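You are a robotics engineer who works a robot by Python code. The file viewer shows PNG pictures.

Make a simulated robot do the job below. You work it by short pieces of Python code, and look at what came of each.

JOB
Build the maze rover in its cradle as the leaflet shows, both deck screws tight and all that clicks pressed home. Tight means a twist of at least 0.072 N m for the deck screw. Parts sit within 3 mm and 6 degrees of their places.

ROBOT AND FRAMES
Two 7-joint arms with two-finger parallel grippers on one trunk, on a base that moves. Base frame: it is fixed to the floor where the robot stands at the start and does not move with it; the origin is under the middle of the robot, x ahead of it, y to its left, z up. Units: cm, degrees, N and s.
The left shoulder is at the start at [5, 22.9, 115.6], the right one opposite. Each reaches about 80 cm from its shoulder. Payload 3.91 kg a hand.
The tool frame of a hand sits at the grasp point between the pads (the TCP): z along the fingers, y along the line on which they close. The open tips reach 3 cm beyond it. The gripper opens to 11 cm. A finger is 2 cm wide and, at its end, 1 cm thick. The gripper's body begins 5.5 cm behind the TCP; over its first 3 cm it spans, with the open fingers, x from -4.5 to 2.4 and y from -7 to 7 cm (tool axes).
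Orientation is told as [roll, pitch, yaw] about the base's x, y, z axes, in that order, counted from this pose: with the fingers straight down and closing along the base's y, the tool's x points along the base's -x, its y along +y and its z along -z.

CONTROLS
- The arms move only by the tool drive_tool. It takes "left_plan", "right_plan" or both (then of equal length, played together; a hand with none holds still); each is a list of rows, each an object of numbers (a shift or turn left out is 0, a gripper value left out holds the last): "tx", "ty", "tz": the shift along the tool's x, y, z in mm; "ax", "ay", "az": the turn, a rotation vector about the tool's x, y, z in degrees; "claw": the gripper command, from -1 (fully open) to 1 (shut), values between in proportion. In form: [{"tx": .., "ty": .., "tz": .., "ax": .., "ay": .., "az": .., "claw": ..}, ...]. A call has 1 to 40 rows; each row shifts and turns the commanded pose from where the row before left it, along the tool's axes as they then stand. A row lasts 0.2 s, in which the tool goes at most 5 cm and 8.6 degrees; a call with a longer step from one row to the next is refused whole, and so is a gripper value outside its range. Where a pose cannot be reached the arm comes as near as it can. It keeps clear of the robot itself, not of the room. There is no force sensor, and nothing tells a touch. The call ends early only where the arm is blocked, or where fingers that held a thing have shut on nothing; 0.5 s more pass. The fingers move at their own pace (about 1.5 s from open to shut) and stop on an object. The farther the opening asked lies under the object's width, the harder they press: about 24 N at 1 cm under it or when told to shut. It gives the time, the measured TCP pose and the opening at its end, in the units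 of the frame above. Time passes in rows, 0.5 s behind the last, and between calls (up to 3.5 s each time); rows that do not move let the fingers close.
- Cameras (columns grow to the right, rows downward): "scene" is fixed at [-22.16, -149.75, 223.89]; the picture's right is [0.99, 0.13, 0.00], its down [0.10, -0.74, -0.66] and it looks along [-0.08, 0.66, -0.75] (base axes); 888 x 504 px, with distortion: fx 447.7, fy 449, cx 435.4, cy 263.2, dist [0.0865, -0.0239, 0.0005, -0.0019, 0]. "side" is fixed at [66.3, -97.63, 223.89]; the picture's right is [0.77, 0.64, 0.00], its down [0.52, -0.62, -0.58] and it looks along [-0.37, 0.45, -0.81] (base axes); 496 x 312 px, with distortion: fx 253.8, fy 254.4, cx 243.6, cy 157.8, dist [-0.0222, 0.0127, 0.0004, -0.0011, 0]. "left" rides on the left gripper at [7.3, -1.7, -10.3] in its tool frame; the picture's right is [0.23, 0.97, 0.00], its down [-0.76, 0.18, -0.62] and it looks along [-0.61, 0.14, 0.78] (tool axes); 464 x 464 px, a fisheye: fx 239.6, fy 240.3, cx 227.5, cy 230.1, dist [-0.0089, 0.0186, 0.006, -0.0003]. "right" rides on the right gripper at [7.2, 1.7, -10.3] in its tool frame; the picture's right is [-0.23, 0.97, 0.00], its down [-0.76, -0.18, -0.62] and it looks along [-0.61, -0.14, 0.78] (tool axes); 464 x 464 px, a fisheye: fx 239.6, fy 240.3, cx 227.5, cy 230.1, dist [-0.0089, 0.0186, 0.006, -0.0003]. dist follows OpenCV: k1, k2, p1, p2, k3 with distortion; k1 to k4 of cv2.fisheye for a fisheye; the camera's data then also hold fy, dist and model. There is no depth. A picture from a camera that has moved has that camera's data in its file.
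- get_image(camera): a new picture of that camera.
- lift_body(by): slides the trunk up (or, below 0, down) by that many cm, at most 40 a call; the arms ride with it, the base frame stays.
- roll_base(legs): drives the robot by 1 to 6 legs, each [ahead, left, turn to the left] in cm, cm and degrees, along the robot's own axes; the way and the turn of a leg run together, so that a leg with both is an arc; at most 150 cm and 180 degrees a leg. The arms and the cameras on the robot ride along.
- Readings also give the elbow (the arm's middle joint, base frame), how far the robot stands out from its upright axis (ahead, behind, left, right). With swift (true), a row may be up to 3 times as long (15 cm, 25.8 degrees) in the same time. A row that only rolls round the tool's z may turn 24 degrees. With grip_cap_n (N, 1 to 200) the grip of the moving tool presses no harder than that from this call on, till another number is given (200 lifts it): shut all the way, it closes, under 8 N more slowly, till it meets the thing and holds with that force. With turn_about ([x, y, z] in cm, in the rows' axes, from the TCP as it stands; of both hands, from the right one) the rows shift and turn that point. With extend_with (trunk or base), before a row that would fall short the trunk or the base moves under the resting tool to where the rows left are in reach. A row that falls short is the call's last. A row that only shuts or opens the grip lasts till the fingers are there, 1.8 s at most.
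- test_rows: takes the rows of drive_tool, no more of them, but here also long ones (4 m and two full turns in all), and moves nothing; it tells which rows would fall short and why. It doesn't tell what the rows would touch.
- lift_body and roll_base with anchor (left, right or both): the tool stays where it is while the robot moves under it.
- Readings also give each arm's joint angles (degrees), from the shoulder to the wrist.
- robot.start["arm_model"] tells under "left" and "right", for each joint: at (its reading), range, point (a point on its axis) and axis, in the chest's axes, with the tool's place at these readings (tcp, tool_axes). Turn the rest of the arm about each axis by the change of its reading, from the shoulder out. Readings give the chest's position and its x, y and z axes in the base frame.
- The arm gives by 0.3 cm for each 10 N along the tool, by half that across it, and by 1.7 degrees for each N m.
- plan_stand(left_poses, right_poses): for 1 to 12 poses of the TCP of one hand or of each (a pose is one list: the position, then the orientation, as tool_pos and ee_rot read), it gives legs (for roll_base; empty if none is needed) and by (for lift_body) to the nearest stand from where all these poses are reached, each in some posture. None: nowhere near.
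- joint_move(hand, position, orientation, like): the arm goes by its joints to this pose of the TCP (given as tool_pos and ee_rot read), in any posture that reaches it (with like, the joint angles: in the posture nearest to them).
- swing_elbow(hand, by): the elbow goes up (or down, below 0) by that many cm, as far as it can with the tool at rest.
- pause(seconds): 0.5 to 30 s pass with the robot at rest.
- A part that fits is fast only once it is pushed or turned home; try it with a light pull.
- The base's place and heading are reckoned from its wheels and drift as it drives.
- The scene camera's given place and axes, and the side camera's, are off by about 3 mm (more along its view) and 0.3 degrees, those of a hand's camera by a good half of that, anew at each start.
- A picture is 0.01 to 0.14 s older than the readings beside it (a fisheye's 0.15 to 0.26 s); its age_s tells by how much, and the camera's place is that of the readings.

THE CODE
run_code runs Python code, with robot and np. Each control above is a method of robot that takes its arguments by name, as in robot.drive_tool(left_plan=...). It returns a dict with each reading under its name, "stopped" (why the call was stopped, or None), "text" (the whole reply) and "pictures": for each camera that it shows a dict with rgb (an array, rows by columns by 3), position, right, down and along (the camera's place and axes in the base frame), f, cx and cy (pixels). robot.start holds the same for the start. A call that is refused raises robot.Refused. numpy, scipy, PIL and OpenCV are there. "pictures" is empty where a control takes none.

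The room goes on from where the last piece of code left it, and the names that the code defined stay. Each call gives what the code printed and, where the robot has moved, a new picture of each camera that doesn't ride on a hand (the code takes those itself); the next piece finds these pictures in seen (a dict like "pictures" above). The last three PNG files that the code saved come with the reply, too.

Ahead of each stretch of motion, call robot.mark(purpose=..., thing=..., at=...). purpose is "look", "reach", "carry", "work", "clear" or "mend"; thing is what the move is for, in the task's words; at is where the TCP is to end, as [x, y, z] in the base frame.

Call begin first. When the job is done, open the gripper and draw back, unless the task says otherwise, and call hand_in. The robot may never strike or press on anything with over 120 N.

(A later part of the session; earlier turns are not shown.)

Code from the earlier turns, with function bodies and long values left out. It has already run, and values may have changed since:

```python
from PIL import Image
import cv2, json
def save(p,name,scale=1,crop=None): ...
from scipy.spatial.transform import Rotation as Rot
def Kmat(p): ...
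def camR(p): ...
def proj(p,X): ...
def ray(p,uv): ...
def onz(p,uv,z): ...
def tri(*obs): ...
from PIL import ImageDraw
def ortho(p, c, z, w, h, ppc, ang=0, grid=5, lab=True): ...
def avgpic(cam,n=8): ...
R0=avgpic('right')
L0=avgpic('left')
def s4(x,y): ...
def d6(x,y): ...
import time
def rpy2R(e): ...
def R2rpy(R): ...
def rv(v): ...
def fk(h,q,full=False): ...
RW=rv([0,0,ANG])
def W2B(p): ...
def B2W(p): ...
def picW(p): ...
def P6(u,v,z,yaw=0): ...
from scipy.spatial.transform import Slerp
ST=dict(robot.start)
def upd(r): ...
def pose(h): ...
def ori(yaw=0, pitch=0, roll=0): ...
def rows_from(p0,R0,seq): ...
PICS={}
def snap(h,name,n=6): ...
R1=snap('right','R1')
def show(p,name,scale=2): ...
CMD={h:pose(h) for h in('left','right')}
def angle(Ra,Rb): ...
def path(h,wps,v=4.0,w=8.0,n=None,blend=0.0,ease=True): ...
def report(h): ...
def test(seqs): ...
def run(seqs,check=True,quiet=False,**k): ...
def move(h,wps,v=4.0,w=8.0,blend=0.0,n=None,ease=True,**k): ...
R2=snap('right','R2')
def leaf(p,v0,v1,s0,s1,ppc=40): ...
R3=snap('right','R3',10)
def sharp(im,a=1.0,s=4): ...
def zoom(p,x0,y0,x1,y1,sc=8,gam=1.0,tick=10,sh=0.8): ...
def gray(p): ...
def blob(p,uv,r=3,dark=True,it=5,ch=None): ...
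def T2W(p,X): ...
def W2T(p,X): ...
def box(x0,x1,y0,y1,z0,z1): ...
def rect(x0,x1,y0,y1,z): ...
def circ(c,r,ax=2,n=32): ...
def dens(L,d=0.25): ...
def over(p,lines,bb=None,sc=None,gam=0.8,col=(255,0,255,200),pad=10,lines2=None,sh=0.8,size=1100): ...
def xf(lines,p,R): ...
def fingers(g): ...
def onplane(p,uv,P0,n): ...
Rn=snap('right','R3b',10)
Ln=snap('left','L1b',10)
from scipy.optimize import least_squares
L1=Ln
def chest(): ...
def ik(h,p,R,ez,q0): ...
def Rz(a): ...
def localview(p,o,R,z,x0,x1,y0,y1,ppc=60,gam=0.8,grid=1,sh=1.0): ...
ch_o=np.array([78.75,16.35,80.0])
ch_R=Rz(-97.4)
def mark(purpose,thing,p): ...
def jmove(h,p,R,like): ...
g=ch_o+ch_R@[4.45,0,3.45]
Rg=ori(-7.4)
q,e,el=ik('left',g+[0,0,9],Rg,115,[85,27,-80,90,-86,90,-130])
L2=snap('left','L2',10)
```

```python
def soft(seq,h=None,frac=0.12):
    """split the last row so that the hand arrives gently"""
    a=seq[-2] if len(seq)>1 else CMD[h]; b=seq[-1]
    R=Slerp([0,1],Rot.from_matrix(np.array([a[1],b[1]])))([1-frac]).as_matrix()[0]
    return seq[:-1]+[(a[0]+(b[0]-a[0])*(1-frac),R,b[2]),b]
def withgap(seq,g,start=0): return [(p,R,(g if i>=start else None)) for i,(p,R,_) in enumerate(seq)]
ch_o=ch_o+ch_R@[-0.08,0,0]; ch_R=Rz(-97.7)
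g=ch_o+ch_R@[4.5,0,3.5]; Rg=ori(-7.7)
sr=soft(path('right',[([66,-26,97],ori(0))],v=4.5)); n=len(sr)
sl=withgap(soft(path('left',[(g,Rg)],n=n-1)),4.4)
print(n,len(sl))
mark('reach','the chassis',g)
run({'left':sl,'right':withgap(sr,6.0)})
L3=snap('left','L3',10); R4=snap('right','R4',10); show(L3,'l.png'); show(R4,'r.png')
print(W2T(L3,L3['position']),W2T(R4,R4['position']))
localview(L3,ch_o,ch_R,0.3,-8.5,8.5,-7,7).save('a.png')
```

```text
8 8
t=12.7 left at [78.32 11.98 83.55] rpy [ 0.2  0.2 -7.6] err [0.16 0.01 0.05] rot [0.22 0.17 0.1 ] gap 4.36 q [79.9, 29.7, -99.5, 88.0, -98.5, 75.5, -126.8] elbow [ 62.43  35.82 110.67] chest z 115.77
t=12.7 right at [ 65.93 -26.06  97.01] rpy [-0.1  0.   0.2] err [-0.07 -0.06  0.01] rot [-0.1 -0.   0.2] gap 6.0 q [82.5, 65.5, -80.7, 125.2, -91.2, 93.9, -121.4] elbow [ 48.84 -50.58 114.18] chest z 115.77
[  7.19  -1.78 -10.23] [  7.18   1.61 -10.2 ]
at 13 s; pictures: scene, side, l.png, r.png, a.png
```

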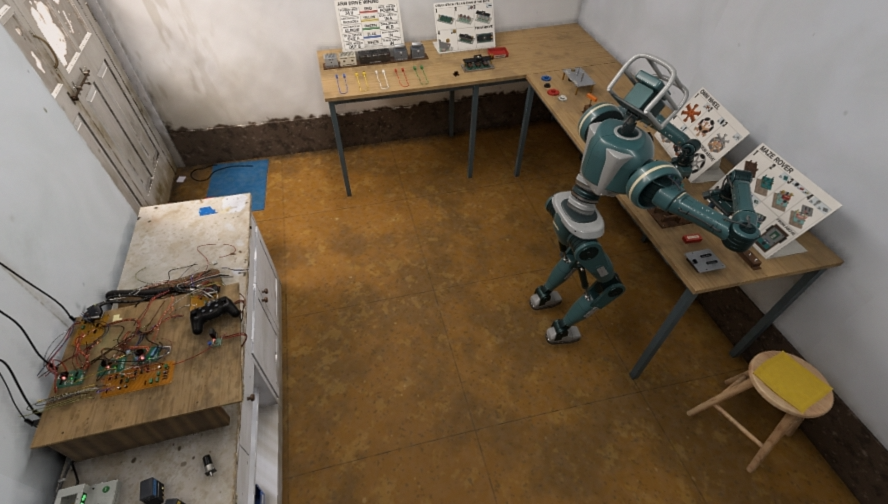

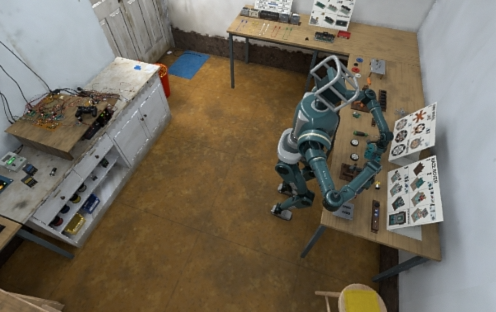

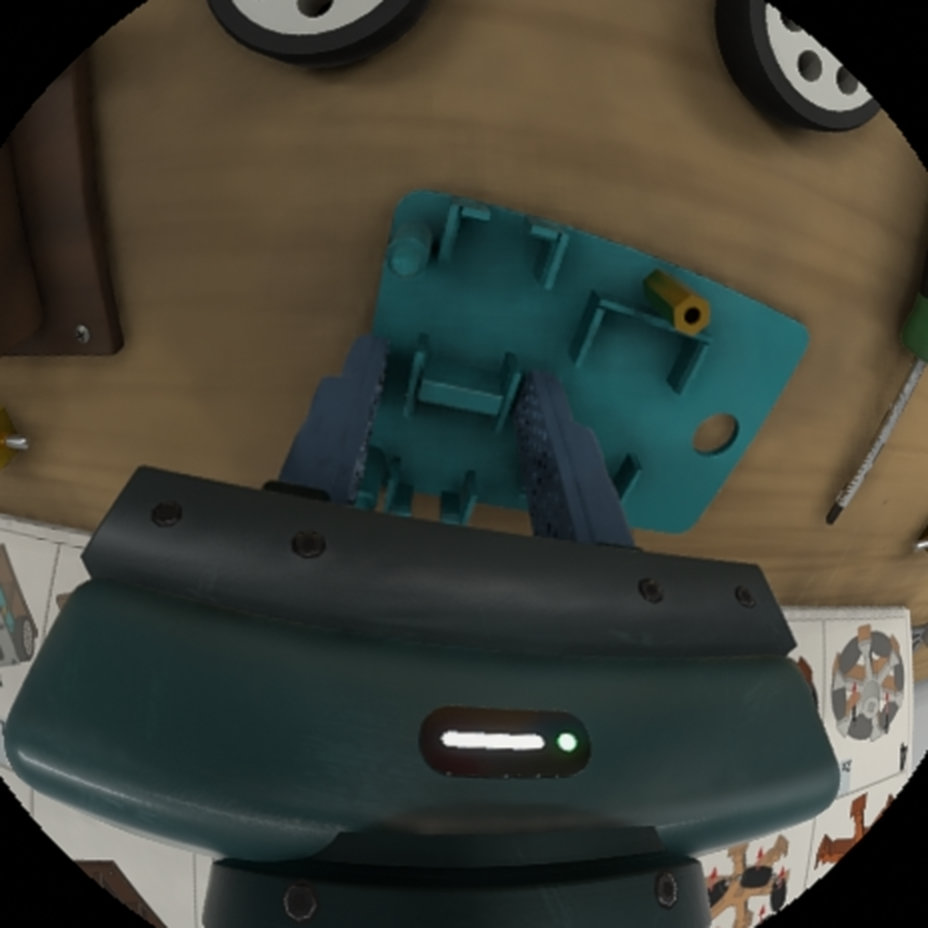

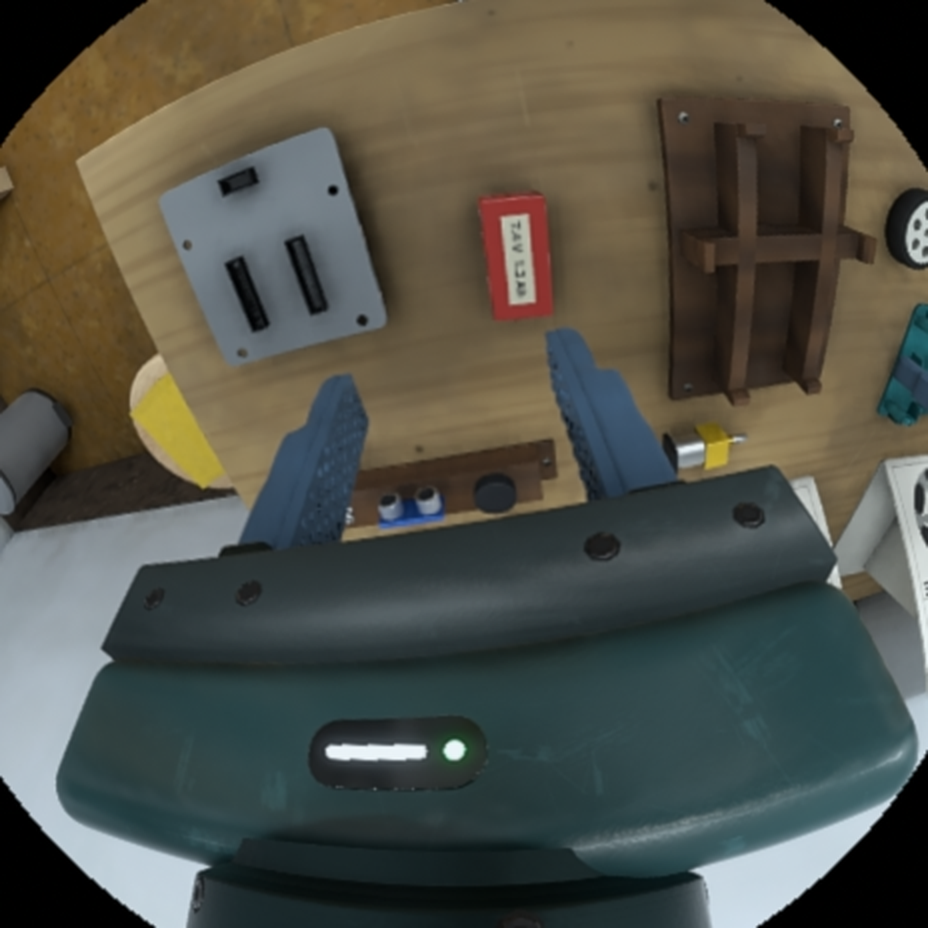

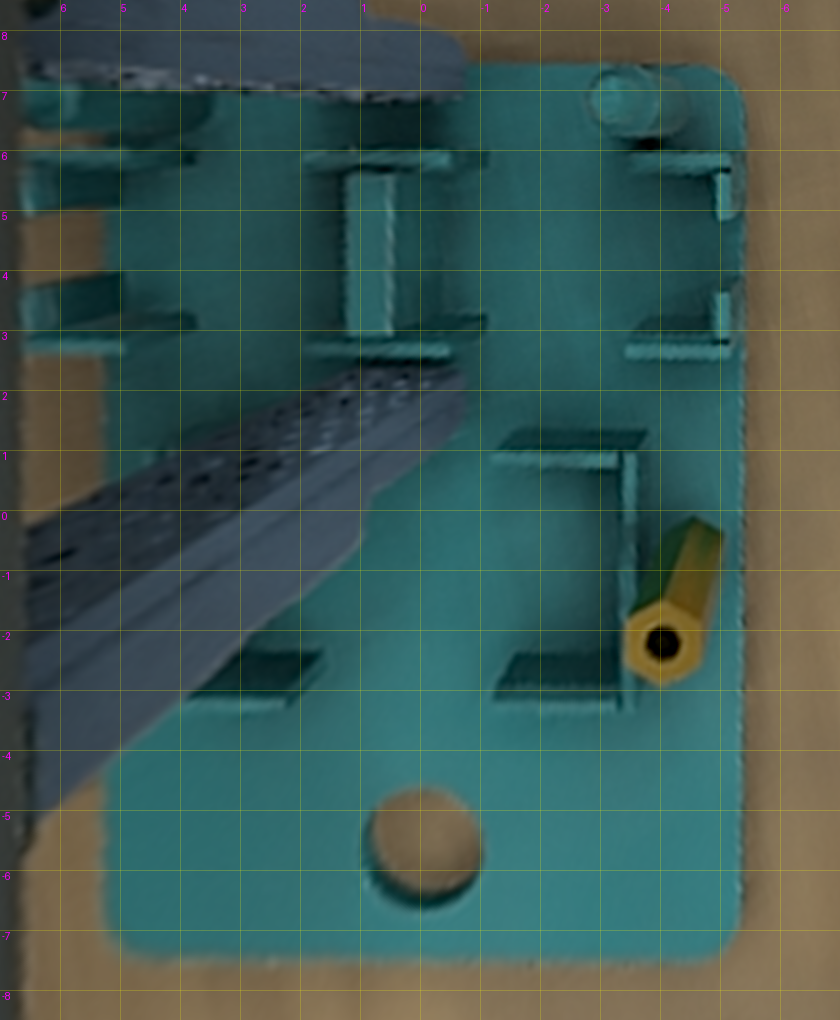

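```python
from scipy.spatial import cKDTree
MN={'right':(np.array([7.18,1.62,-10.22]),rv([-27.45,-34.53,98.76])),'left':(np.array([7.24,-1.74,-10.26]),rv([-32.55,-25.83,73.8]))}
PAR={}; PRI={}   # values, and priors (mean, sigma)
def setp(k,v,s=None):
    PAR[k]=np.atleast_1d(np.array(v,float)).copy()
    if s is not None: PRI[k]=(PAR[k].copy(),np.broadcast_to(np.array(s,float),PAR[k].shape).copy())
def rvf(v): return cv2.Rodrigues(np.radians(np.asarray(v,float)))[0]
for h in MN: setp('m_'+h,np.zeros(6),[.15]*3+[.25]*3)
def toolpose(n,P=None):
    P=P or PAR; p=PICS[n]
    if 'T0' not in p:
        Rt=camR(p)@MN[p['hand']][1].T; p['T0']=(p['position']-Rt@MN[p['hand']][0],Rt)
    if 'd_'+n not in PAR: setp('d_'+n,np.zeros(6),[.05]*3+[.12]*3)
    d=P['d_'+n]; return p['T0'][0]+d[:3], rvf(d[3:])@p['T0'][1]
def cam(n,P=None):
    P=P or PAR; p=PICS[n]; tp,tR=toolpose(n,P); m=P['m_'+p['hand']]; M=MN[p['hand']]
    R=tR@rvf(m[3:])@M[1]; q=dict(p); q.update(position=tp+tR@(M[0]+m[:3]),right=R[:,0],down=R[:,1],along=R[:,2],tp=tp,tR=tR); return q
def B(x0,x1,y0,y1,z0,z1,**k): return dict(t='box',c=np.array([x0+x1,y0+y1,z0+z1])/2,h=np.abs([x1-x0,y1-y0,z1-z0])/2,**k)
def C(a,b,r,l0,l1,ax=2,**k):
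    i,j=[(1,2),(0,2),(0,1)][ax]; c=np.zeros(3);h=np.zeros(3); c[i]=a;c[j]=b;c[ax]=(l0+l1)/2;h[i]=h[j]=r;h[ax]=abs(l1-l0)/2+1e-6
    return dict(t='cyl',c=c,h=h,ax=ax,**k)
MODELS={}; INST={}
def inst(name,model,o,R,pics=(),held=False,s=(.3,.3,.3,.3,.3,3)):
    INST[name]=dict(model=model,R=np.array(R),pics=list(pics),held=held); setp('p_'+name,np.r_[o,0,0,0],s)
def ipose(name,n=None,P=None):
    P=P or PAR; I=INST[name]; v=P['p_'+name]; o,R=v[:3],rvf(v[3:])@I['R']
    if I['held'] and n is not None:
        tp,tR=toolpose(I.get('via',{}).get(n,n),P); return tp+tR@o,tR@R
    return o.copy(),R
def prims(name,P=None): return MODELS[INST[name]['model']](P or PAR)
def hits(pr,O,X):
    """does the segment O->X (object frame) pass through the primitive?"""
    o=(O-pr['c'])/pr['h'].clip(1e-6); d=(X-O)/pr['h'].clip(1e-6); d=np.where(np.abs(d)<1e-9,1e-9,d)
    ta=(-1-o)/d; tb=(1-o)/d; lo=np.minimum(ta,tb); hi=np.maximum(ta,tb)
    if pr['t']=='box': t0=lo.max(1); t1=hi.min(1)
    else:
        ax=pr['ax']; ij=[k for k in range(3) if k!=ax]; a=(d[:,ij]**2).sum(1); b=d[:,ij]@o[ij]; c=(o[ij]**2).sum()-1
        D=b*b-a*c; s=np.sqrt(D.clip(0)); t0=np.maximum((-b-s)/a,lo[:,ax]); t1=np.where(D>0,np.minimum((-b+s)/a,hi[:,ax]),-1)
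    L=np.linalg.norm(X-O,axis=1)
    return (np.minimum(t1,1)-np.maximum(t0,0))*L>0.03
def edgesamples(pr,O,ds):
    N=[];T=[]; h=pr['h']; o=(O-pr['c'])/h.clip(1e-6)
    if pr.get('noedge'): return np.zeros((0,3)),np.zeros((0,3))
    if pr['t']=='box':
        for a in range(3):
            i,j=[k for k in range(3) if k!=a]; trim=pr.get('trim',0)+ds*.8
            if h[a]<=trim: continue
            for si in(-1,1):
                for sj in(-1,1):
                    if (h[i]<1e-5 and si*o[i]<0) or (h[j]<1e-5 and sj*o[j]<0): continue
                    if si*o[i]>1 or sj*o[j]>1:
                        m=max(1,int(2*(h[a]-trim)/ds)+1); n=np.zeros((m,3)); n[:,a]=(np.linspace(-1,1,m) if m>1 else 0)*(1-trim/h[a]); n[:,i]=si;n[:,j]=sj
                        t=np.zeros((m,3)); t[:,a]=1; N.append(n);T.append(t)
    else:
        a=pr['ax']; i,j=[k for k in range(3) if k!=a]; m=max(10,int(2*np.pi*h[i]/ds)); th=np.arange(m)*2*np.pi/m
        for s in(-1,1):
            if h[a]<1e-4 and s*o[a]<0: continue
            if s in pr.get('norim',()): continue
            n=np.zeros((m,3));t=np.zeros((m,3)); n[:,i]=np.cos(th);n[:,j]=np.sin(th);n[:,a]=s;t[:,i]=-np.sin(th);t[:,j]=np.cos(th)
            k=np.full(m,True) if s*o[a]>1 else n[:,i]*o[i]+n[:,j]*o[j]>1
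            N.append(n[k]);T.append(t[k])
        d=np.hypot(o[i],o[j])
        if d>1 and h[a]>ds*.8:
            for s in(-1,1):
                ph=np.arctan2(o[j],o[i])+s*np.arccos(1/d); m=int(2*(h[a]-ds*.8)/ds)+1; n=np.zeros((m,3));t=np.zeros((m,3)); n[:,i]=np.cos(ph);n[:,j]=np.sin(ph);n[:,a]=(np.linspace(-1,1,m) if m>1 else 0)*(1-ds*.8/h[a]);t[:,a]=1;N.append(n);T.append(t)
    if not N: return np.zeros((0,3)),np.zeros((0,3))
    N=np.concatenate(N);T=np.concatenate(T)
    if 'keep' in pr: k=pr['keep'](N); N=N[k];T=T[k]
    return N,T
def handprims(g):
    o=[B(-4.5,2.55,-7,7,-9,-5.4)]
    for s in(-1,1): o+=[B(-1.15,1.15,s*(g/2-.0),s*(g/2+1.2),-5.5,3.1),B(-1.3,1.3,s*(g/2+.3),s*(g/2+1.7),-5.5,1.0)]
    return o
def visible(n,step=1.5,names=None):
    p=cam(n); out=[]; alln=[k for k,I in INST.items() if n in I['pics']]
    for k in (names or alln):
        if k not in alln: continue
        o,R=ipose(k,n); O=R.T@(p['position']-o)
        for i,pr in enumerate(prims(k)):
            ds=step*np.linalg.norm(O-pr['c'])/240; N,T=edgesamples(pr,O,ds)
            if len(N): out.append([k,i,N,o+(pr['c']+pr['h']*N)@R.T,T@R.T])
    if not out: return None
    X=np.concatenate([x[3] for x in out]); T=np.concatenate([x[4] for x in out]); ok=np.ones(len(X),bool)
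    for k in alln:
        o,R=ipose(k,n); O=R.T@(p['position']-o); Xl=(X-o)@R
        for pr in prims(k):
            if pr['h'].min()>1e-4: ok&=~hits(pr,O,Xl)
    for m in [n]+([PICS[n]['other']] if 'other' in PICS[n] else []):
        q=cam(m)
        for pr in handprims(q['gap']): ok&=~hits(pr,W2T(q,p['position']),W2T(q,X))
    uv=proj(p,X); t=proj(p,X+.01*T)-uv; t/=np.linalg.norm(t,axis=1)[:,None].clip(1e-9)
    ok&=(uv>5).all(1)&(uv<458).all(1)&(np.hypot(uv[:,0]-227.5,uv[:,1]-230)<268)
    Xt=W2T(p,X)-W2T(p,p['position']); ok&=(-Xt[:,0]<Xt[:,2]*0.98)
    return dict(k=np.concatenate([[x[0]]*len(x[2]) for x in out])[ok],i=np.concatenate([[x[1]]*len(x[2]) for x in out])[ok],N=np.concatenate([x[2] for x in out])[ok],uv=uv[ok],nr=np.c_[-t[:,1],t[:,0]][ok])
def measure(n,rng,names=None,gmin=4,amb=1.8):
    V=visible(n)
    if V is None: return None
    uv,nr=V['uv'],V['nr']; img=PICS[n]['f32'].astype(np.float32); s=np.arange(-rng-.5,rng+.51,.25); prof=0
    for a in(-.8,0,.8):
        q=uv[:,None]+s[None,:,None]*nr[:,None]+a*np.c_[nr[:,1],-nr[:,0]][:,None]
        prof=prof+cv2.remap(img,q[...,0].astype(np.float32),q[...,1].astype(np.float32),cv2.INTER_CUBIC)/3
    g=np.linalg.norm(prof[:,4:]-prof[:,:-4],axis=2); s=s[2:-2]
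    lo=np.full(len(uv),-99.);hi=np.full(len(uv),99.); ok=np.ones(len(uv),bool)
    for a,b in cKDTree(uv).query_pairs(2*rng+1):
        for x,y in((a,b),(b,a)):
            d=uv[y]-uv[x]; dn=d@nr[x]; dt=abs(d[0]*nr[x][1]-d[1]*nr[x][0])
            if dt<1.0 and abs(dn)>0.45 and abs(nr[x]@nr[y])>.6:
                if abs(dn)<amb: ok[x]=False
                if dn>0: hi[x]=min(hi[x],dn/2)
                else: lo[x]=max(lo[x],dn/2)
    pk=np.zeros_like(g); pk[:,1:-1]=np.where((g[:,1:-1]>=g[:,2:])&(g[:,1:-1]>=g[:,:-2]),g[:,1:-1],0)
    pk*=(s[None]>lo[:,None])&(s[None]<hi[:,None])
    j=(pk*np.exp(-.5*(s/rng)**2)).argmax(1).clip(1,len(s)-2); r=np.arange(len(uv)); gm=pk[r,j]
    off=s[j]+.25*.5*(g[r,j-1]-g[r,j+1])/np.minimum(g[r,j-1]-2*g[r,j]+g[r,j+1],-1e-6)
    ok&=gm>gmin
    if names: ok&=np.isin(V['k'],names)
    V['m']=uv+off.clip(-rng,rng)[:,None]*nr; V['w']=np.clip(gm/20,0,1)**.7
    return {k:v[ok] for k,v in V.items()}
PTS=[]  # (picture, parameter key, uv, weight)
def fit(free,pics,names=None,rngs=(3,2,1.2),sig=.5,verbose=True,gmin=4,amb=1.8):
    for n in pics: toolpose(n)
    free=list(free); sz=np.cumsum([0]+[len(PAR[k]) for k in free])
    def unpack(x):
        P=dict(PAR)
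        for k,a,b in zip(free,sz[:-1],sz[1:]): P[k]=x[a:b]
        return P
    for rng in rngs:
        M={n:measure(n,rng,names,gmin,amb) for n in pics}; M={n:m for n,m in M.items() if m is not None and len(m['i'])}
        G={n:[(k,m['k']==k) for k in set(m['k'])] for n,m in M.items()}; used={k for g in G.values() for k,_ in g}
        def res(x,raw=False):
            P=unpack(x); out=[]; CH={}; RAW={}
            for k in used: pr=prims(k,P); CH[k]=(np.array([q['c'] for q in pr]),np.array([q['h'] for q in pr]))
            for n in pics:
                cp=cam(n,P)
                if n in M:
                    m=M[n]; X=np.zeros((len(m['i']),3))
                    for k,s in G[n]:
                        o,R=ipose(k,n,P); i=m['i'][s]; X[s]=o+(CH[k][0][i]+CH[k][1][i]*m['N'][s])@R.T
                    e=((proj(cp,X)-m['m'])*m['nr']).sum(1); RAW[n]=e; c=rng*.3
                    out.append(np.sign(e)*c*np.sqrt(np.log1p((e/c)**2))*m['w']/sig)
                pp=[t for t in PTS if t[0]==n]
                if pp: out.append(((proj(cp,np.array([P[t[1]] for t in pp]))-np.array([t[2] for t in pp]))*np.array([t[3] for t in pp])[:,None]).ravel())
            if raw: return RAW
            for k in free:
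                if k in PRI: out.append((P[k]-PRI[k][0])/PRI[k][1])
            return np.concatenate(out)
        x0=np.concatenate([PAR[k] for k in free])
        s=least_squares(lambda d:res(x0+d),np.zeros(len(x0)),method='trf',max_nfev=25,x_scale=.1); x=x0+s.x
        PAR.update({k:v.copy() for k,v in unpack(x).items() if k in free})
    if verbose:
        sd=np.sqrt(np.diag(np.linalg.pinv(s.jac.T@s.jac)))
        print({n:(len(e),round(float(np.median(np.abs(e))),2)) for n,e in res(x,True).items()})
        with np.printoptions(precision=3):
            for k,a,b in zip(free,sz[:-1],sz[1:]): print(k,PAR[k],'+-',sd[a:b])
def view(n,names=None,bb=None,gam=0.75,size=1100,pad=10,dots=True,sh=.6,extra=None):
    V=visible(n,1.0,names); uv=V['uv']
    if bb is None: bb=np.clip(np.r_[np.floor(uv.min(0))-pad,np.ceil(uv.max(0))+pad],0,464)
    sc=size/max(bb[2]-bb[0],(bb[3]-bb[1])*1.15); im=zoom(PICS[n],*bb,sc,gam,sh=sh); d=ImageDraw.Draw(im)
    if dots:
        for x,y in (uv-np.array(bb[:2]))*sc: d.rectangle([x-.5,y-.5,x+.5,y+.5],fill=(255,0,255))
    for L in extra or []: d.line([tuple(x) for x in (proj(cam(n),dens(L))-np.array(bb[:2]))*sc],fill=(255,255,0))
    return im
def m_chassis(P):
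    hl,hw,t,xm,wi,wt,zw,ye,xb,bx,by,zb,xs,ys,zs,xp,yp,zp,xc,rc=P['chassis']
    o=[B(-hl,hl,-hw,hw,0,t,trim=.8),C(xc,0,rc,t,t),B(xm-wi,xm+wi,-.38,.38,t,zw)]
    top=lambda N:N[:,2]>-.99
    for s in(-1,1):
        o+=[B(xm+s*wi,xm+s*(wi+wt),-1.12,1.12,t,zw),B(xb-bx,xb+bx,s*by,s*(by+wt),t,zb),C(xs,s*ys,.55,t,zs,noedge=1),C(xs,s*ys,P['so_r'][0],zs,zs),C(xp,s*yp,.47,t,zs),C(xp,s*yp,P['so_r'][1],zs,zp)]
        for s2 in(-1,1): o+=[B(xm+s*wi,xm+s*(wi+wt),s2*3.7,s2*(ye+wt),t,zw),B(xm+s*.6,xm+s*wi,s2*ye,s2*(ye+wt),t,zw),B(xb+s*bx,xb+s*(bx+wt),s2*1.55,s2*(by+wt),t,zb)]
    return o
MODELS['chassis']=m_chassis
setp('chassis',[7.5,5.35,.3,4.5,1.25,.24,1.5,5.05,-.65,1.75,3.55,1.3,-.65,4.55,2.8,6.75,3.95,3.4,-5.65,1.0],.2); setp('so_r',[.25,.25],.1)
def m_cradle(P):
    hl,hw,tb,yr,wr,zr,xl,tl,zl,xc,wc,yl=P['cradle']
    o=[B(-hl,hl,-hw,hw,0,tb),B(xc-wc,xc+wc,-yl,yl,tb,zr,keep=lambda N:(np.abs(N[:,1])<.99)&(np.abs(np.abs(N[:,1])*5.4-3)>.7))]
    for s in(-1,1):
        o+=[B(-xl,xl,s*yr-wr,s*yr+wr,tb,zr,keep=lambda N:(np.abs(N[:,0])<.99)&(np.abs(N[:,0]*7.5+1.2)>.9)),B(xc-wc,xc+wc,s*yl,s*(yl+tl),tb,zl,keep=lambda N:N[:,2]>.99)]
        for s2 in(-1,1): o+=[B(s2*xl,s2*(xl+tl),s*yr-wr,s*yr+wr,tb,zl,keep=lambda N:N[:,2]>.99)]
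    return o
MODELS['cradle']=m_cradle
setp('cradle',[9.75,6.6,.6,2.95,.6,4.0,7.55,.6,4.8,-1.2,.8,5.45],.3)
inst('cradle','cradle',[67.9,-6.85,80],Rz(-.7),['R1','L1b','L2','L3','R4'],s=(.3,.3,.3,.02,.02,2))
inst('ch0','chassis',ch_o,ch_R,['R1','L1b','L2','L3'],s=(.3,.3,.3,.02,.02,2))
view('R4',['cradle'],gam=.55).save('a.png'); view('L3',['ch0']).save('b.png'); view('L2',['cradle'],gam=.5).save('c.png')
```

```text
at 13 s; pictures: a.png, b.png, c.png
```

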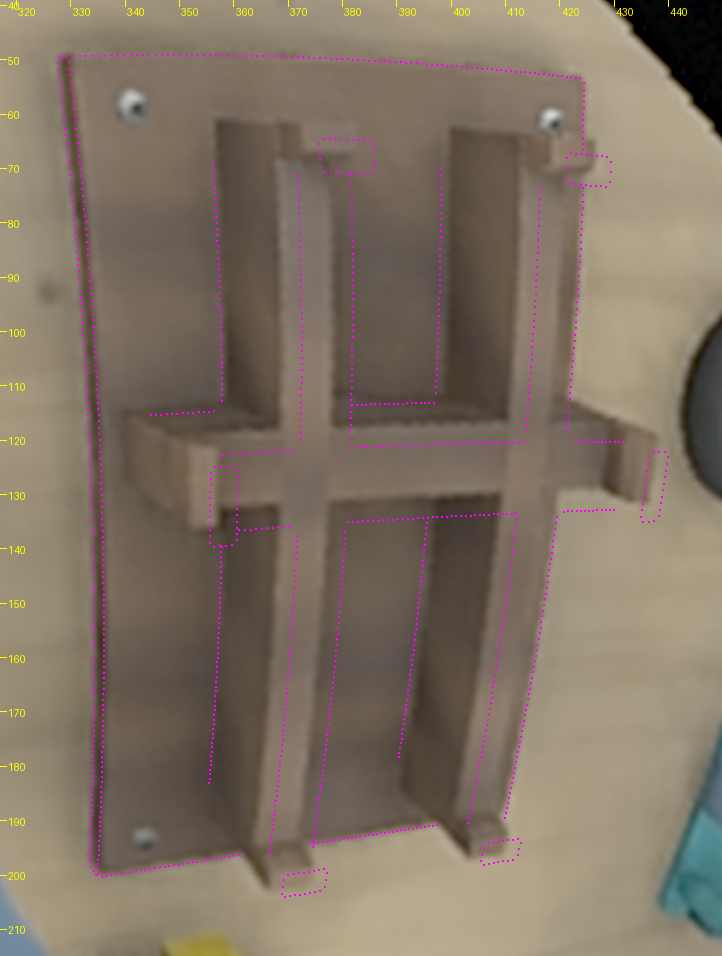

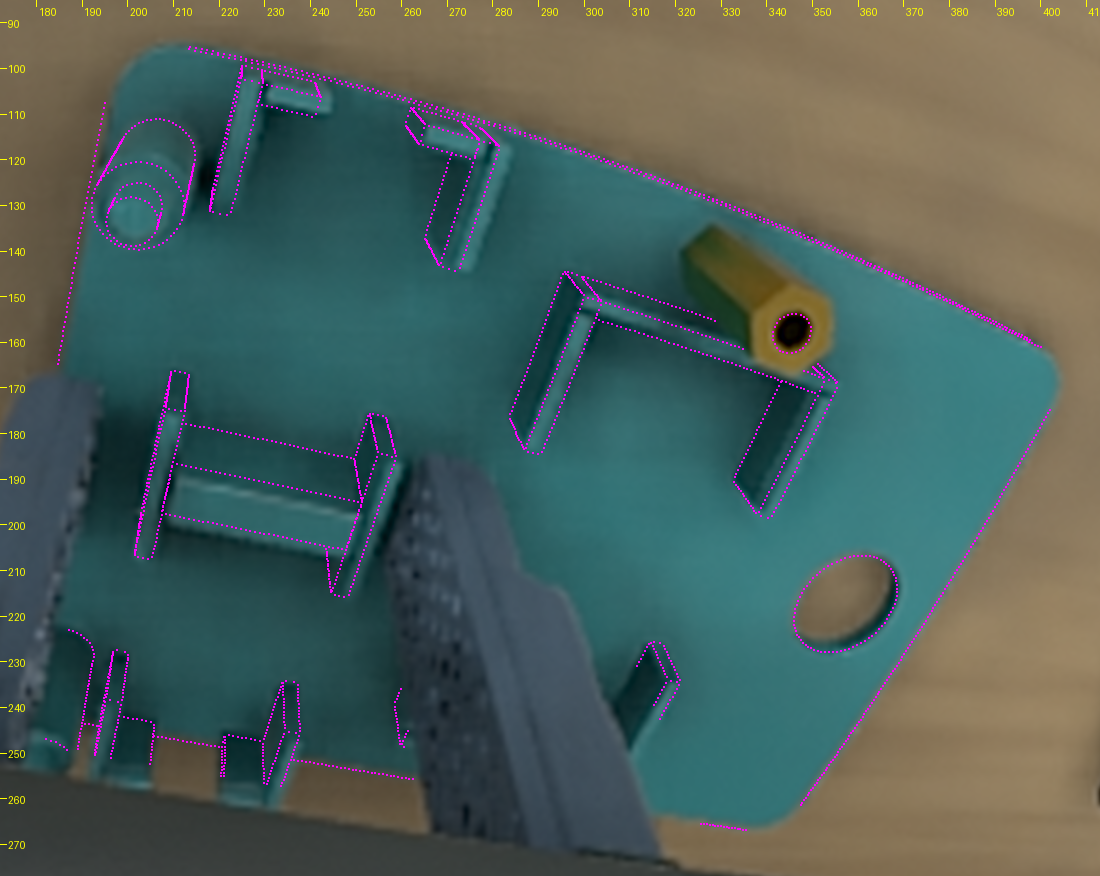

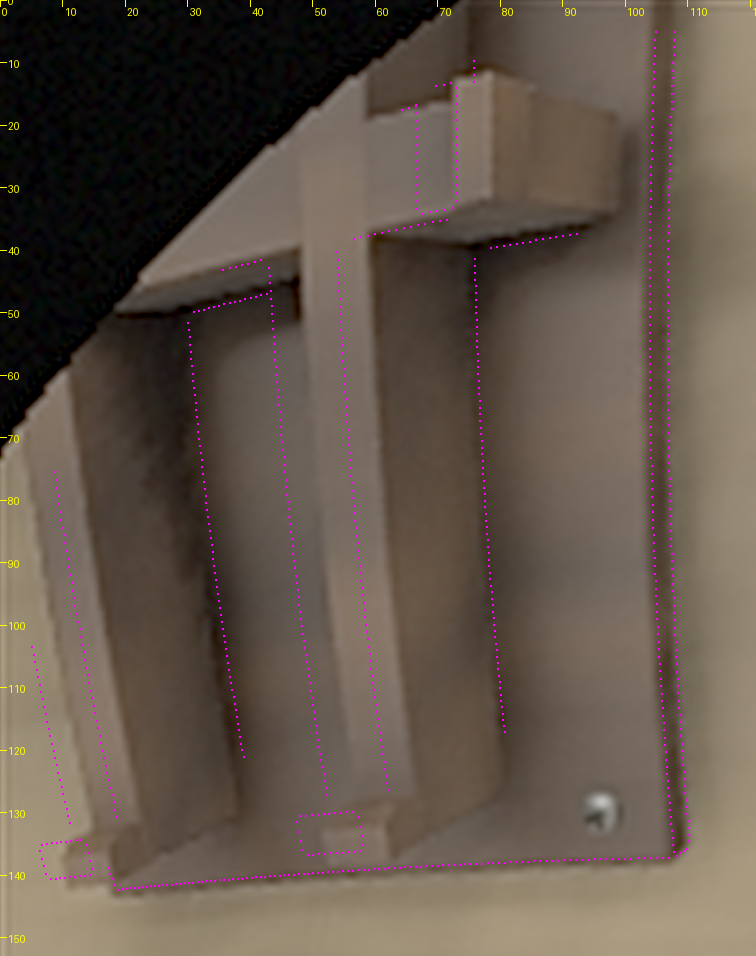

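```python
setp('cradle',[9.75,6.6,.6,2.95,.6,3.2,7.55,.6,4.0,-1.2,.8,5.45],.3)
setp('chassis',[7.45,5.35,.3,4.5,1.27,.24,1.7,5.0,-.65,1.75,3.55,1.3,-.65,4.55,2.8,6.75,3.95,3.4,-5.65,1.0],.2)
pics=['R1','L1b','L2','L3','R4']
t0=time.time()
fit(['cradle','chassis','so_r','p_cradle','p_ch0','m_left','m_right']+['d_'+n for n in pics],pics,rngs=(3,2,1.2))
print(time.time()-t0)
view('R4',['cradle'],gam=.55).save('a.png'); view('L3',['ch0']).save('b.png'); view('L2',['cradle'],gam=.5).save('c.png')
```

```text
{'R1': (980, 0.15), 'L1b': (618, 0.17), 'L2': (1554, 0.17), 'L3': (1513, 0.2), 'R4': (877, 0.16)}
cradle [ 9.807  6.592  0.75   3.009  0.586  3.367  7.306  0.568  4.31  -1.397  0.792  5.664] +- [0.018 0.012 0.013 0.006 0.003 0.015 0.022 0.015 0.022 0.01  0.005 0.015]
chassis [ 7.583  5.39   0.093  4.612  1.323  0.206  1.704  4.94  -0.582  1.819  3.636  1.178 -0.593  4.589  2.616  6.869  4.022  3.159 -5.713  1.032] +- [0.014 0.009 0.031 0.01  0.004 0.004 0.033 0.011 0.008 0.005 0.008 0.032 0.017 0.012 0.039 0.014 0.011 0.049 0.013 0.006]
so_r [0.229 0.304] +- [0.007 0.008]
p_cradle [67.943 -6.813 79.889 -0.002 -0.002  0.041] +- [0.099 0.098 0.105 0.02  0.02  0.129]
p_ch0 [78.77  16.578 80.124 -0.001 -0.001 -0.236] +- [0.11  0.105 0.107 0.02  0.02  0.13 ]
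m_left [-0.005 -0.022 -0.026 -0.21   0.015 -0.09 ] +- [0.105 0.102 0.099 0.082 0.084 0.133]
m_right [-0.01  -0.051  0.03  -0.079 -0.072 -0.048] +- [0.106 0.102 0.101 0.094 0.107 0.139]
d_R1 [-0.02  -0.01  -0.017  0.025  0.085  0.068] +- [0.043 0.041 0.041 0.092 0.098 0.087]
d_L1b [ 0.025  0.022  0.043 -0.031 -0.076 -0.047] +- [0.044 0.043 0.044 0.081 0.086 0.074]
d_L2 [-0.006 -0.02  -0.084  0.05   0.028 -0.044] +- [0.034 0.033 0.032 0.075 0.084 0.07 ]
d_L3 [-0.022 -0.002  0.043  0.04   0.043  0.113] +- [0.034 0.033 0.036 0.075 0.083 0.072]
d_R4 [ 0.021  0.005  0.013 -0.    -0.103 -0.053] +- [0.043 0.042 0.041 0.093 0.094 0.087]
25.440784454345703
at 13 s; pictures: a.png, b.png, c.png
```

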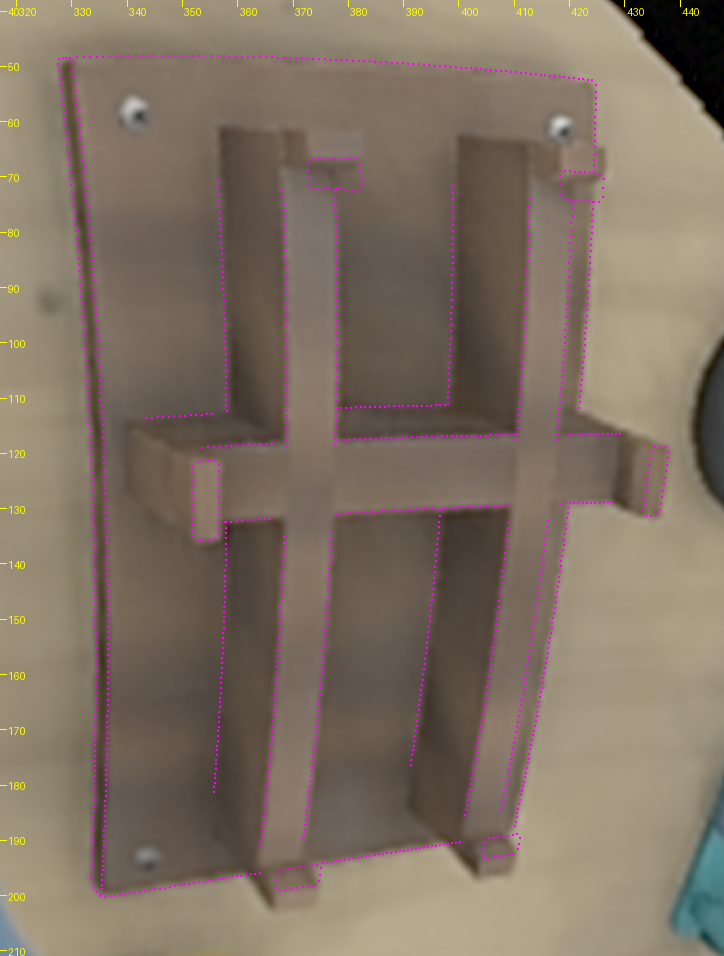

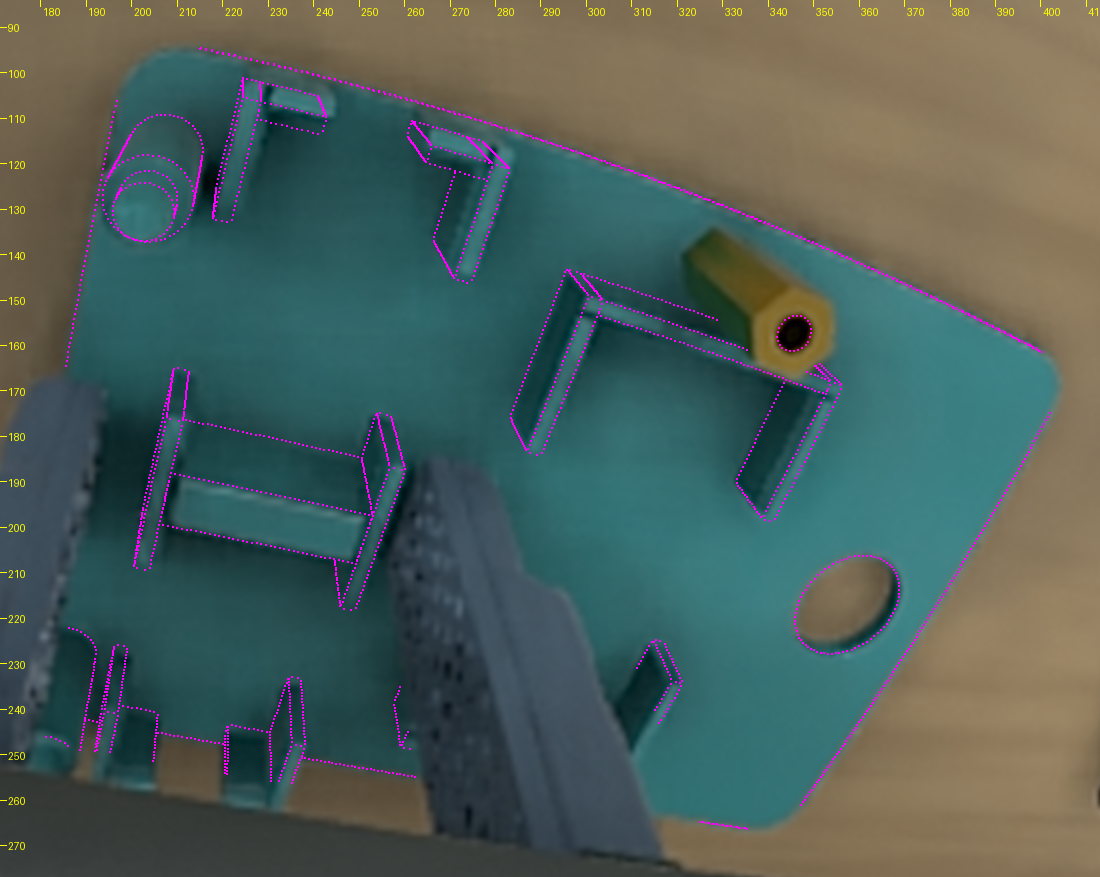

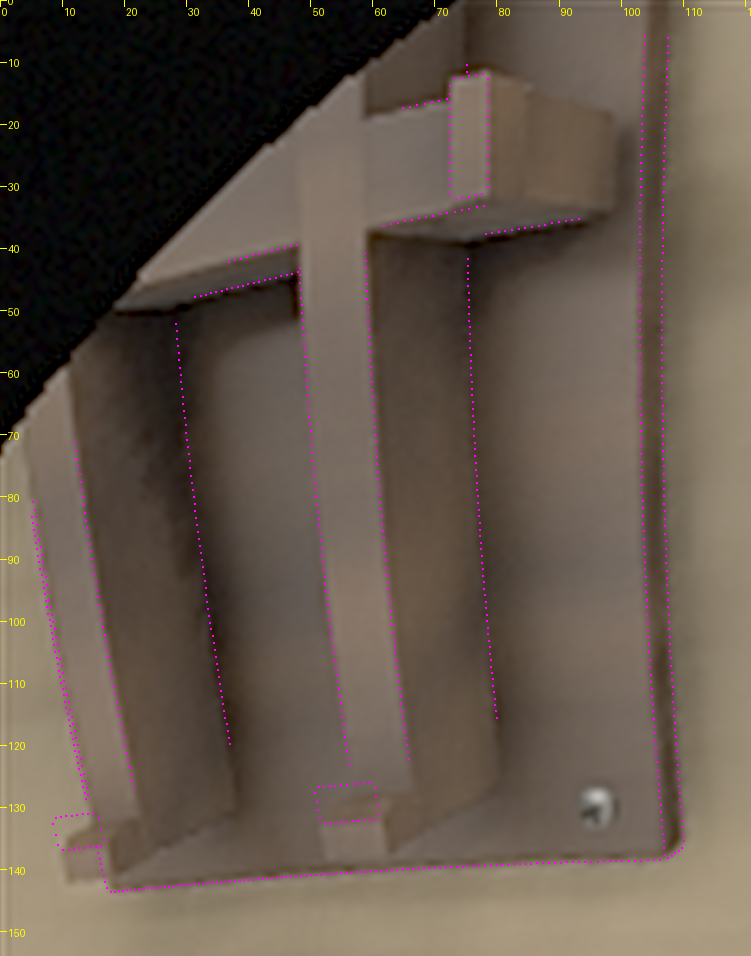

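```python
setp('cradle',[9.8,6.6,.65,3.0,.6,3.27,7.85,.57,4.2,-1.39,.8,5.66],.2)
setp('chassis',[7.55,5.38,.3,4.6,1.3,.24,1.9,5.1,-.6,1.8,3.62,1.35,-.6,4.58,2.8,6.87,4.0,3.55,-5.7,1.02],[.2,.2,.01]+[.2]*17)
setp('p_ch0',[78.77,16.55,79.95,0,0,-.2],(.3,.3,.3,.02,.02,2)); setp('p_cradle',[67.94,-6.81,79.95,0,0,0],(.3,.3,.3,.02,.02,2)); setp('so_r',[.23,.25],.05)
fit(['cradle','chassis','so_r','p_cradle','p_ch0','m_left','m_right']+['d_'+n for n in pics],pics,rngs=(2,1.2))
view('R4',['cradle'],gam=.55).save('a.png'); view('L2',['ch0']).save('b.png'); view('R1',['cradle'],gam=.5).save('c.png')
```

```text
{'R1': (992, 0.14), 'L1b': (550, 0.15), 'L2': (1571, 0.17), 'L3': (1237, 0.21), 'R4': (906, 0.15)}
cradle [ 9.802  6.59   0.743  3.009  0.587  3.357  7.866  0.57   4.307 -1.395  0.793  5.664] +- [0.018 0.012 0.013 0.006 0.003 0.015 0.017 0.012 0.019 0.009 0.005 0.015]
chassis [ 7.584  5.383  0.299  4.61   1.334  0.202  1.877  5.149 -0.582  1.819  3.642  1.386 -0.61   4.59   2.796  6.86   4.015  3.561 -5.712  1.034] +- [0.014 0.01  0.01  0.01  0.004 0.003 0.02  0.011 0.008 0.005 0.008 0.017 0.017 0.013 0.028 0.014 0.011 0.051 0.014 0.006]
so_r [0.229 0.195] +- [0.007 0.011]
p_cradle [67.955 -6.775 79.916 -0.001 -0.002 -0.008] +- [0.099 0.098 0.105 0.02  0.02  0.129]
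p_ch0 [78.806 16.593 79.938 -0.001  0.002 -0.257] +- [0.11  0.105 0.105 0.02  0.02  0.131]
m_left [-0.003  0.    -0.031 -0.217 -0.021 -0.062] +- [0.104 0.102 0.099 0.082 0.084 0.133]
m_right [-0.021 -0.011  0.019 -0.082 -0.065 -0.007] +- [0.105 0.102 0.101 0.094 0.105 0.139]
d_R1 [-0.016 -0.013 -0.009  0.016  0.09   0.055] +- [0.043 0.041 0.041 0.092 0.097 0.087]
d_L1b [-0.009  0.03   0.031 -0.046 -0.06   0.022] +- [0.044 0.043 0.044 0.081 0.085 0.075]
d_L2 [ 0.007 -0.028 -0.08   0.072  0.016 -0.067] +- [0.034 0.033 0.032 0.074 0.083 0.071]
d_L3 [-0.002 -0.003  0.052  0.029  0.03   0.059] +- [0.034 0.033 0.036 0.075 0.083 0.072]
d_R4 [ 0.018  0.012  0.007  0.005 -0.104 -0.053] +- [0.043 0.042 0.041 0.093 0.094 0.087]
at 13 s; pictures: a.png, b.png, c.png
```

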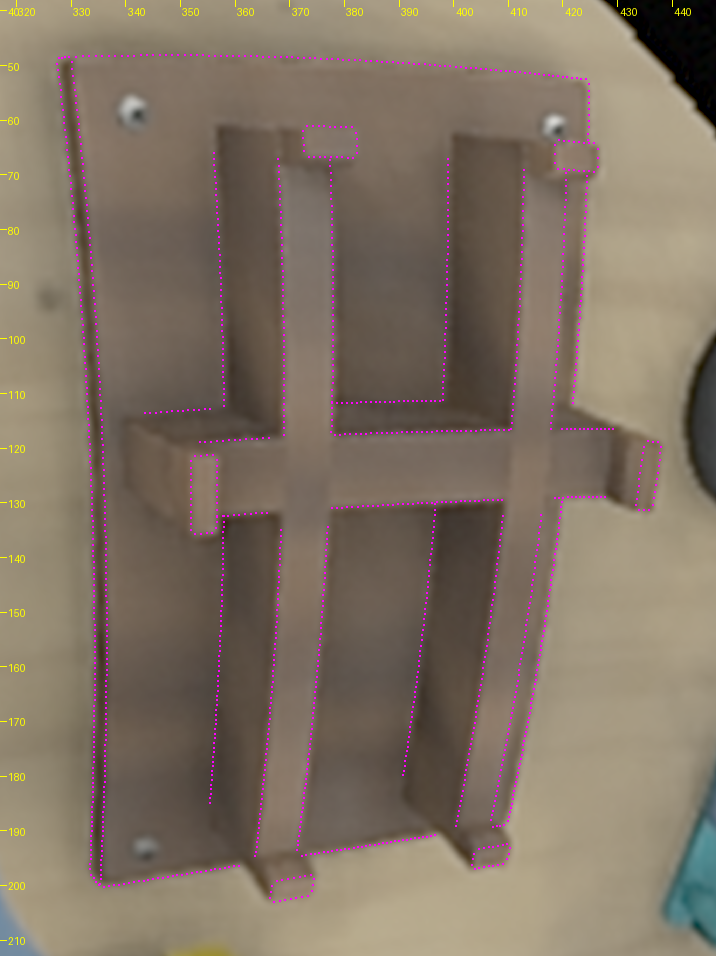

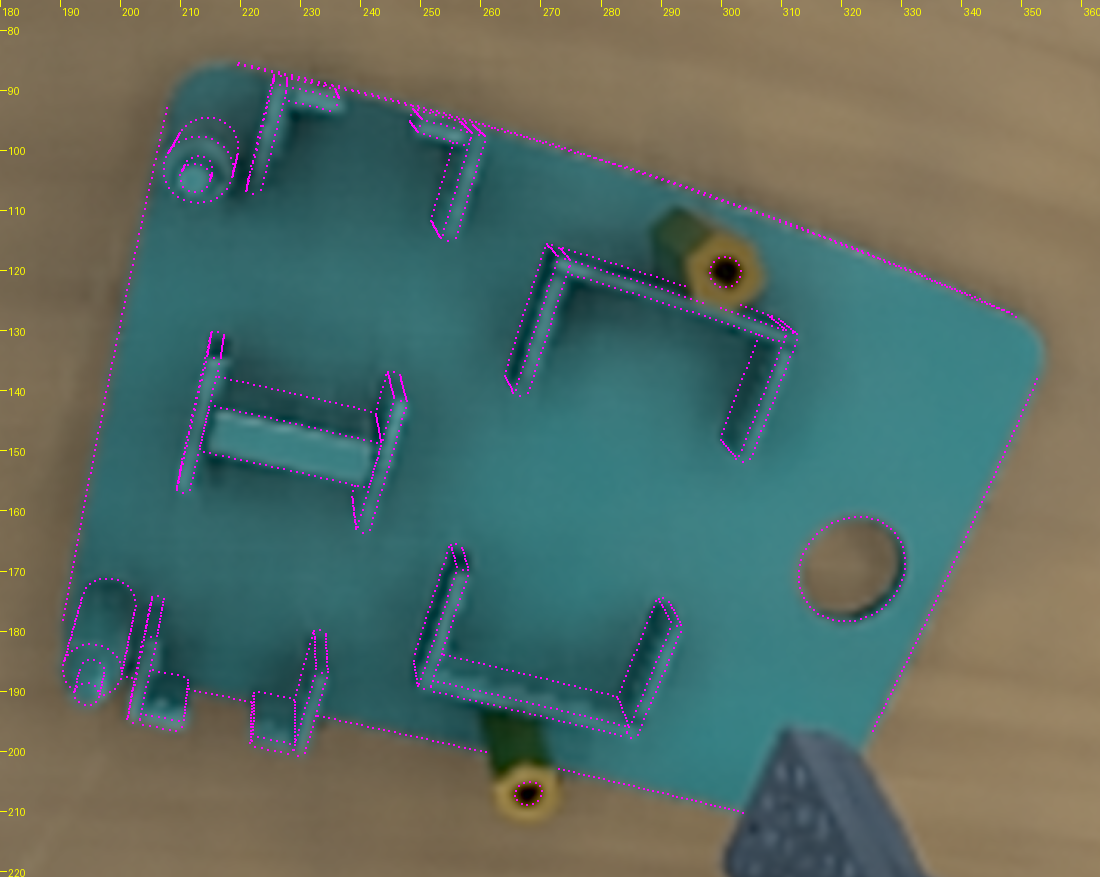

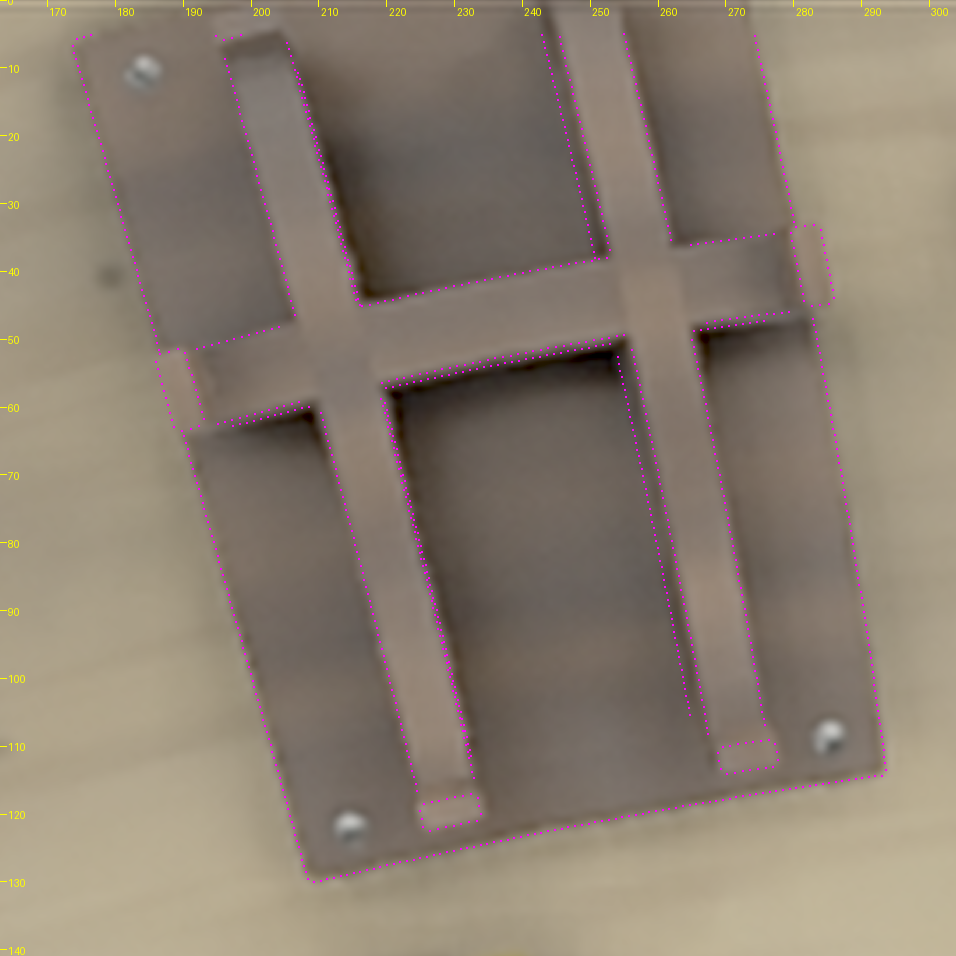

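```python
def grip(h,g=0.0,**k): return run({h:[(CMD[h][0],CMD[h][1],g)]},check=False,**k)
def tool_for(o,R,ho,hR):  # tool pose that puts the held thing (ho,hR in tool frame) at o,R
    Rt=R@hR.T; return np.asarray(o)-Rt@ho,Rt
def snap2(i,n=10):
    a=snap('left',f'L{i}',n); b=snap('right',f'R{i}',n); a['other']=f'R{i}'; b['other']=f'L{i}'
    for k in(f'L{i}',f'R{i}'): toolpose(k); PICS[k]['cmd']=CMD[PICS[k]['hand']]
    return a,b
co,cR=ipose('cradle'); ZR=co[2]+PAR['cradle'][5]
o,R=ipose('ch0'); tp,tR=toolpose('L3'); ho,hR=tR.T@(o-tp),tR.T@R; print(ho,hR)
pt,Rt=tool_for([co[0],co[1],ZR],cR,ho,hR); print(pt,R2rpy(Rt))
Rt=ori(89.3)
grip('left',0)
mark('carry','the chassis',pt)
p0=CMD['left'][0]
run({'left':soft(path('left',[(p0+[0,0,4],None),(p0+[-1,-3,7],ori(10)),(pt+[0,1,3.8],ori(85)),(pt+[0,0,1.8],Rt)],v=3,blend=.7))})
L5,R5=snap2(5)
inst('chH','chassis',ho,hR,['L5','R5'],held=True,s=(.3,.3,.3,2,2,2)); INST['chH']['via']={'R5':'L5'}
INST['cradle']['pics']+=['L5','R5']
show(L5,'l.png'); view('R5').save('a.png'); view('L5').save('b.png')
```

```text
[0.16 4.68 3.66] [[ 0.01 -1.    0.  ]
 [-1.   -0.01  0.  ]
 [-0.   -0.   -1.  ]]
[72.64 -6.62 86.91] [ 0.17  0.18 89.76]
t=13.4 left at [78.32 11.98 83.56] rpy [ 0.2  0.2 -7.6] err [0.16 0.01 0.06] rot [0.22 0.17 0.1 ] gap 3.02 q [79.9, 29.7, -99.5, 88.0, -98.6, 75.5, -126.8] elbow [ 62.43  35.82 110.67] chest z 115.77
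t=17.2 left at [72.82 -6.6  88.66] rpy [-0.1  0.1 89.3] err [ 0.17  0.02 -0.05] rot [-0.1 -0.1  0. ] gap 3.02 q [81.3, 3.6, -93.9, 82.4, -98.1, 84.4, -10.6] elbow [ 65.56  22.14 111.25] chest z 115.77
at 17 s; pictures: scene, side, l.png, a.png, b.png
```

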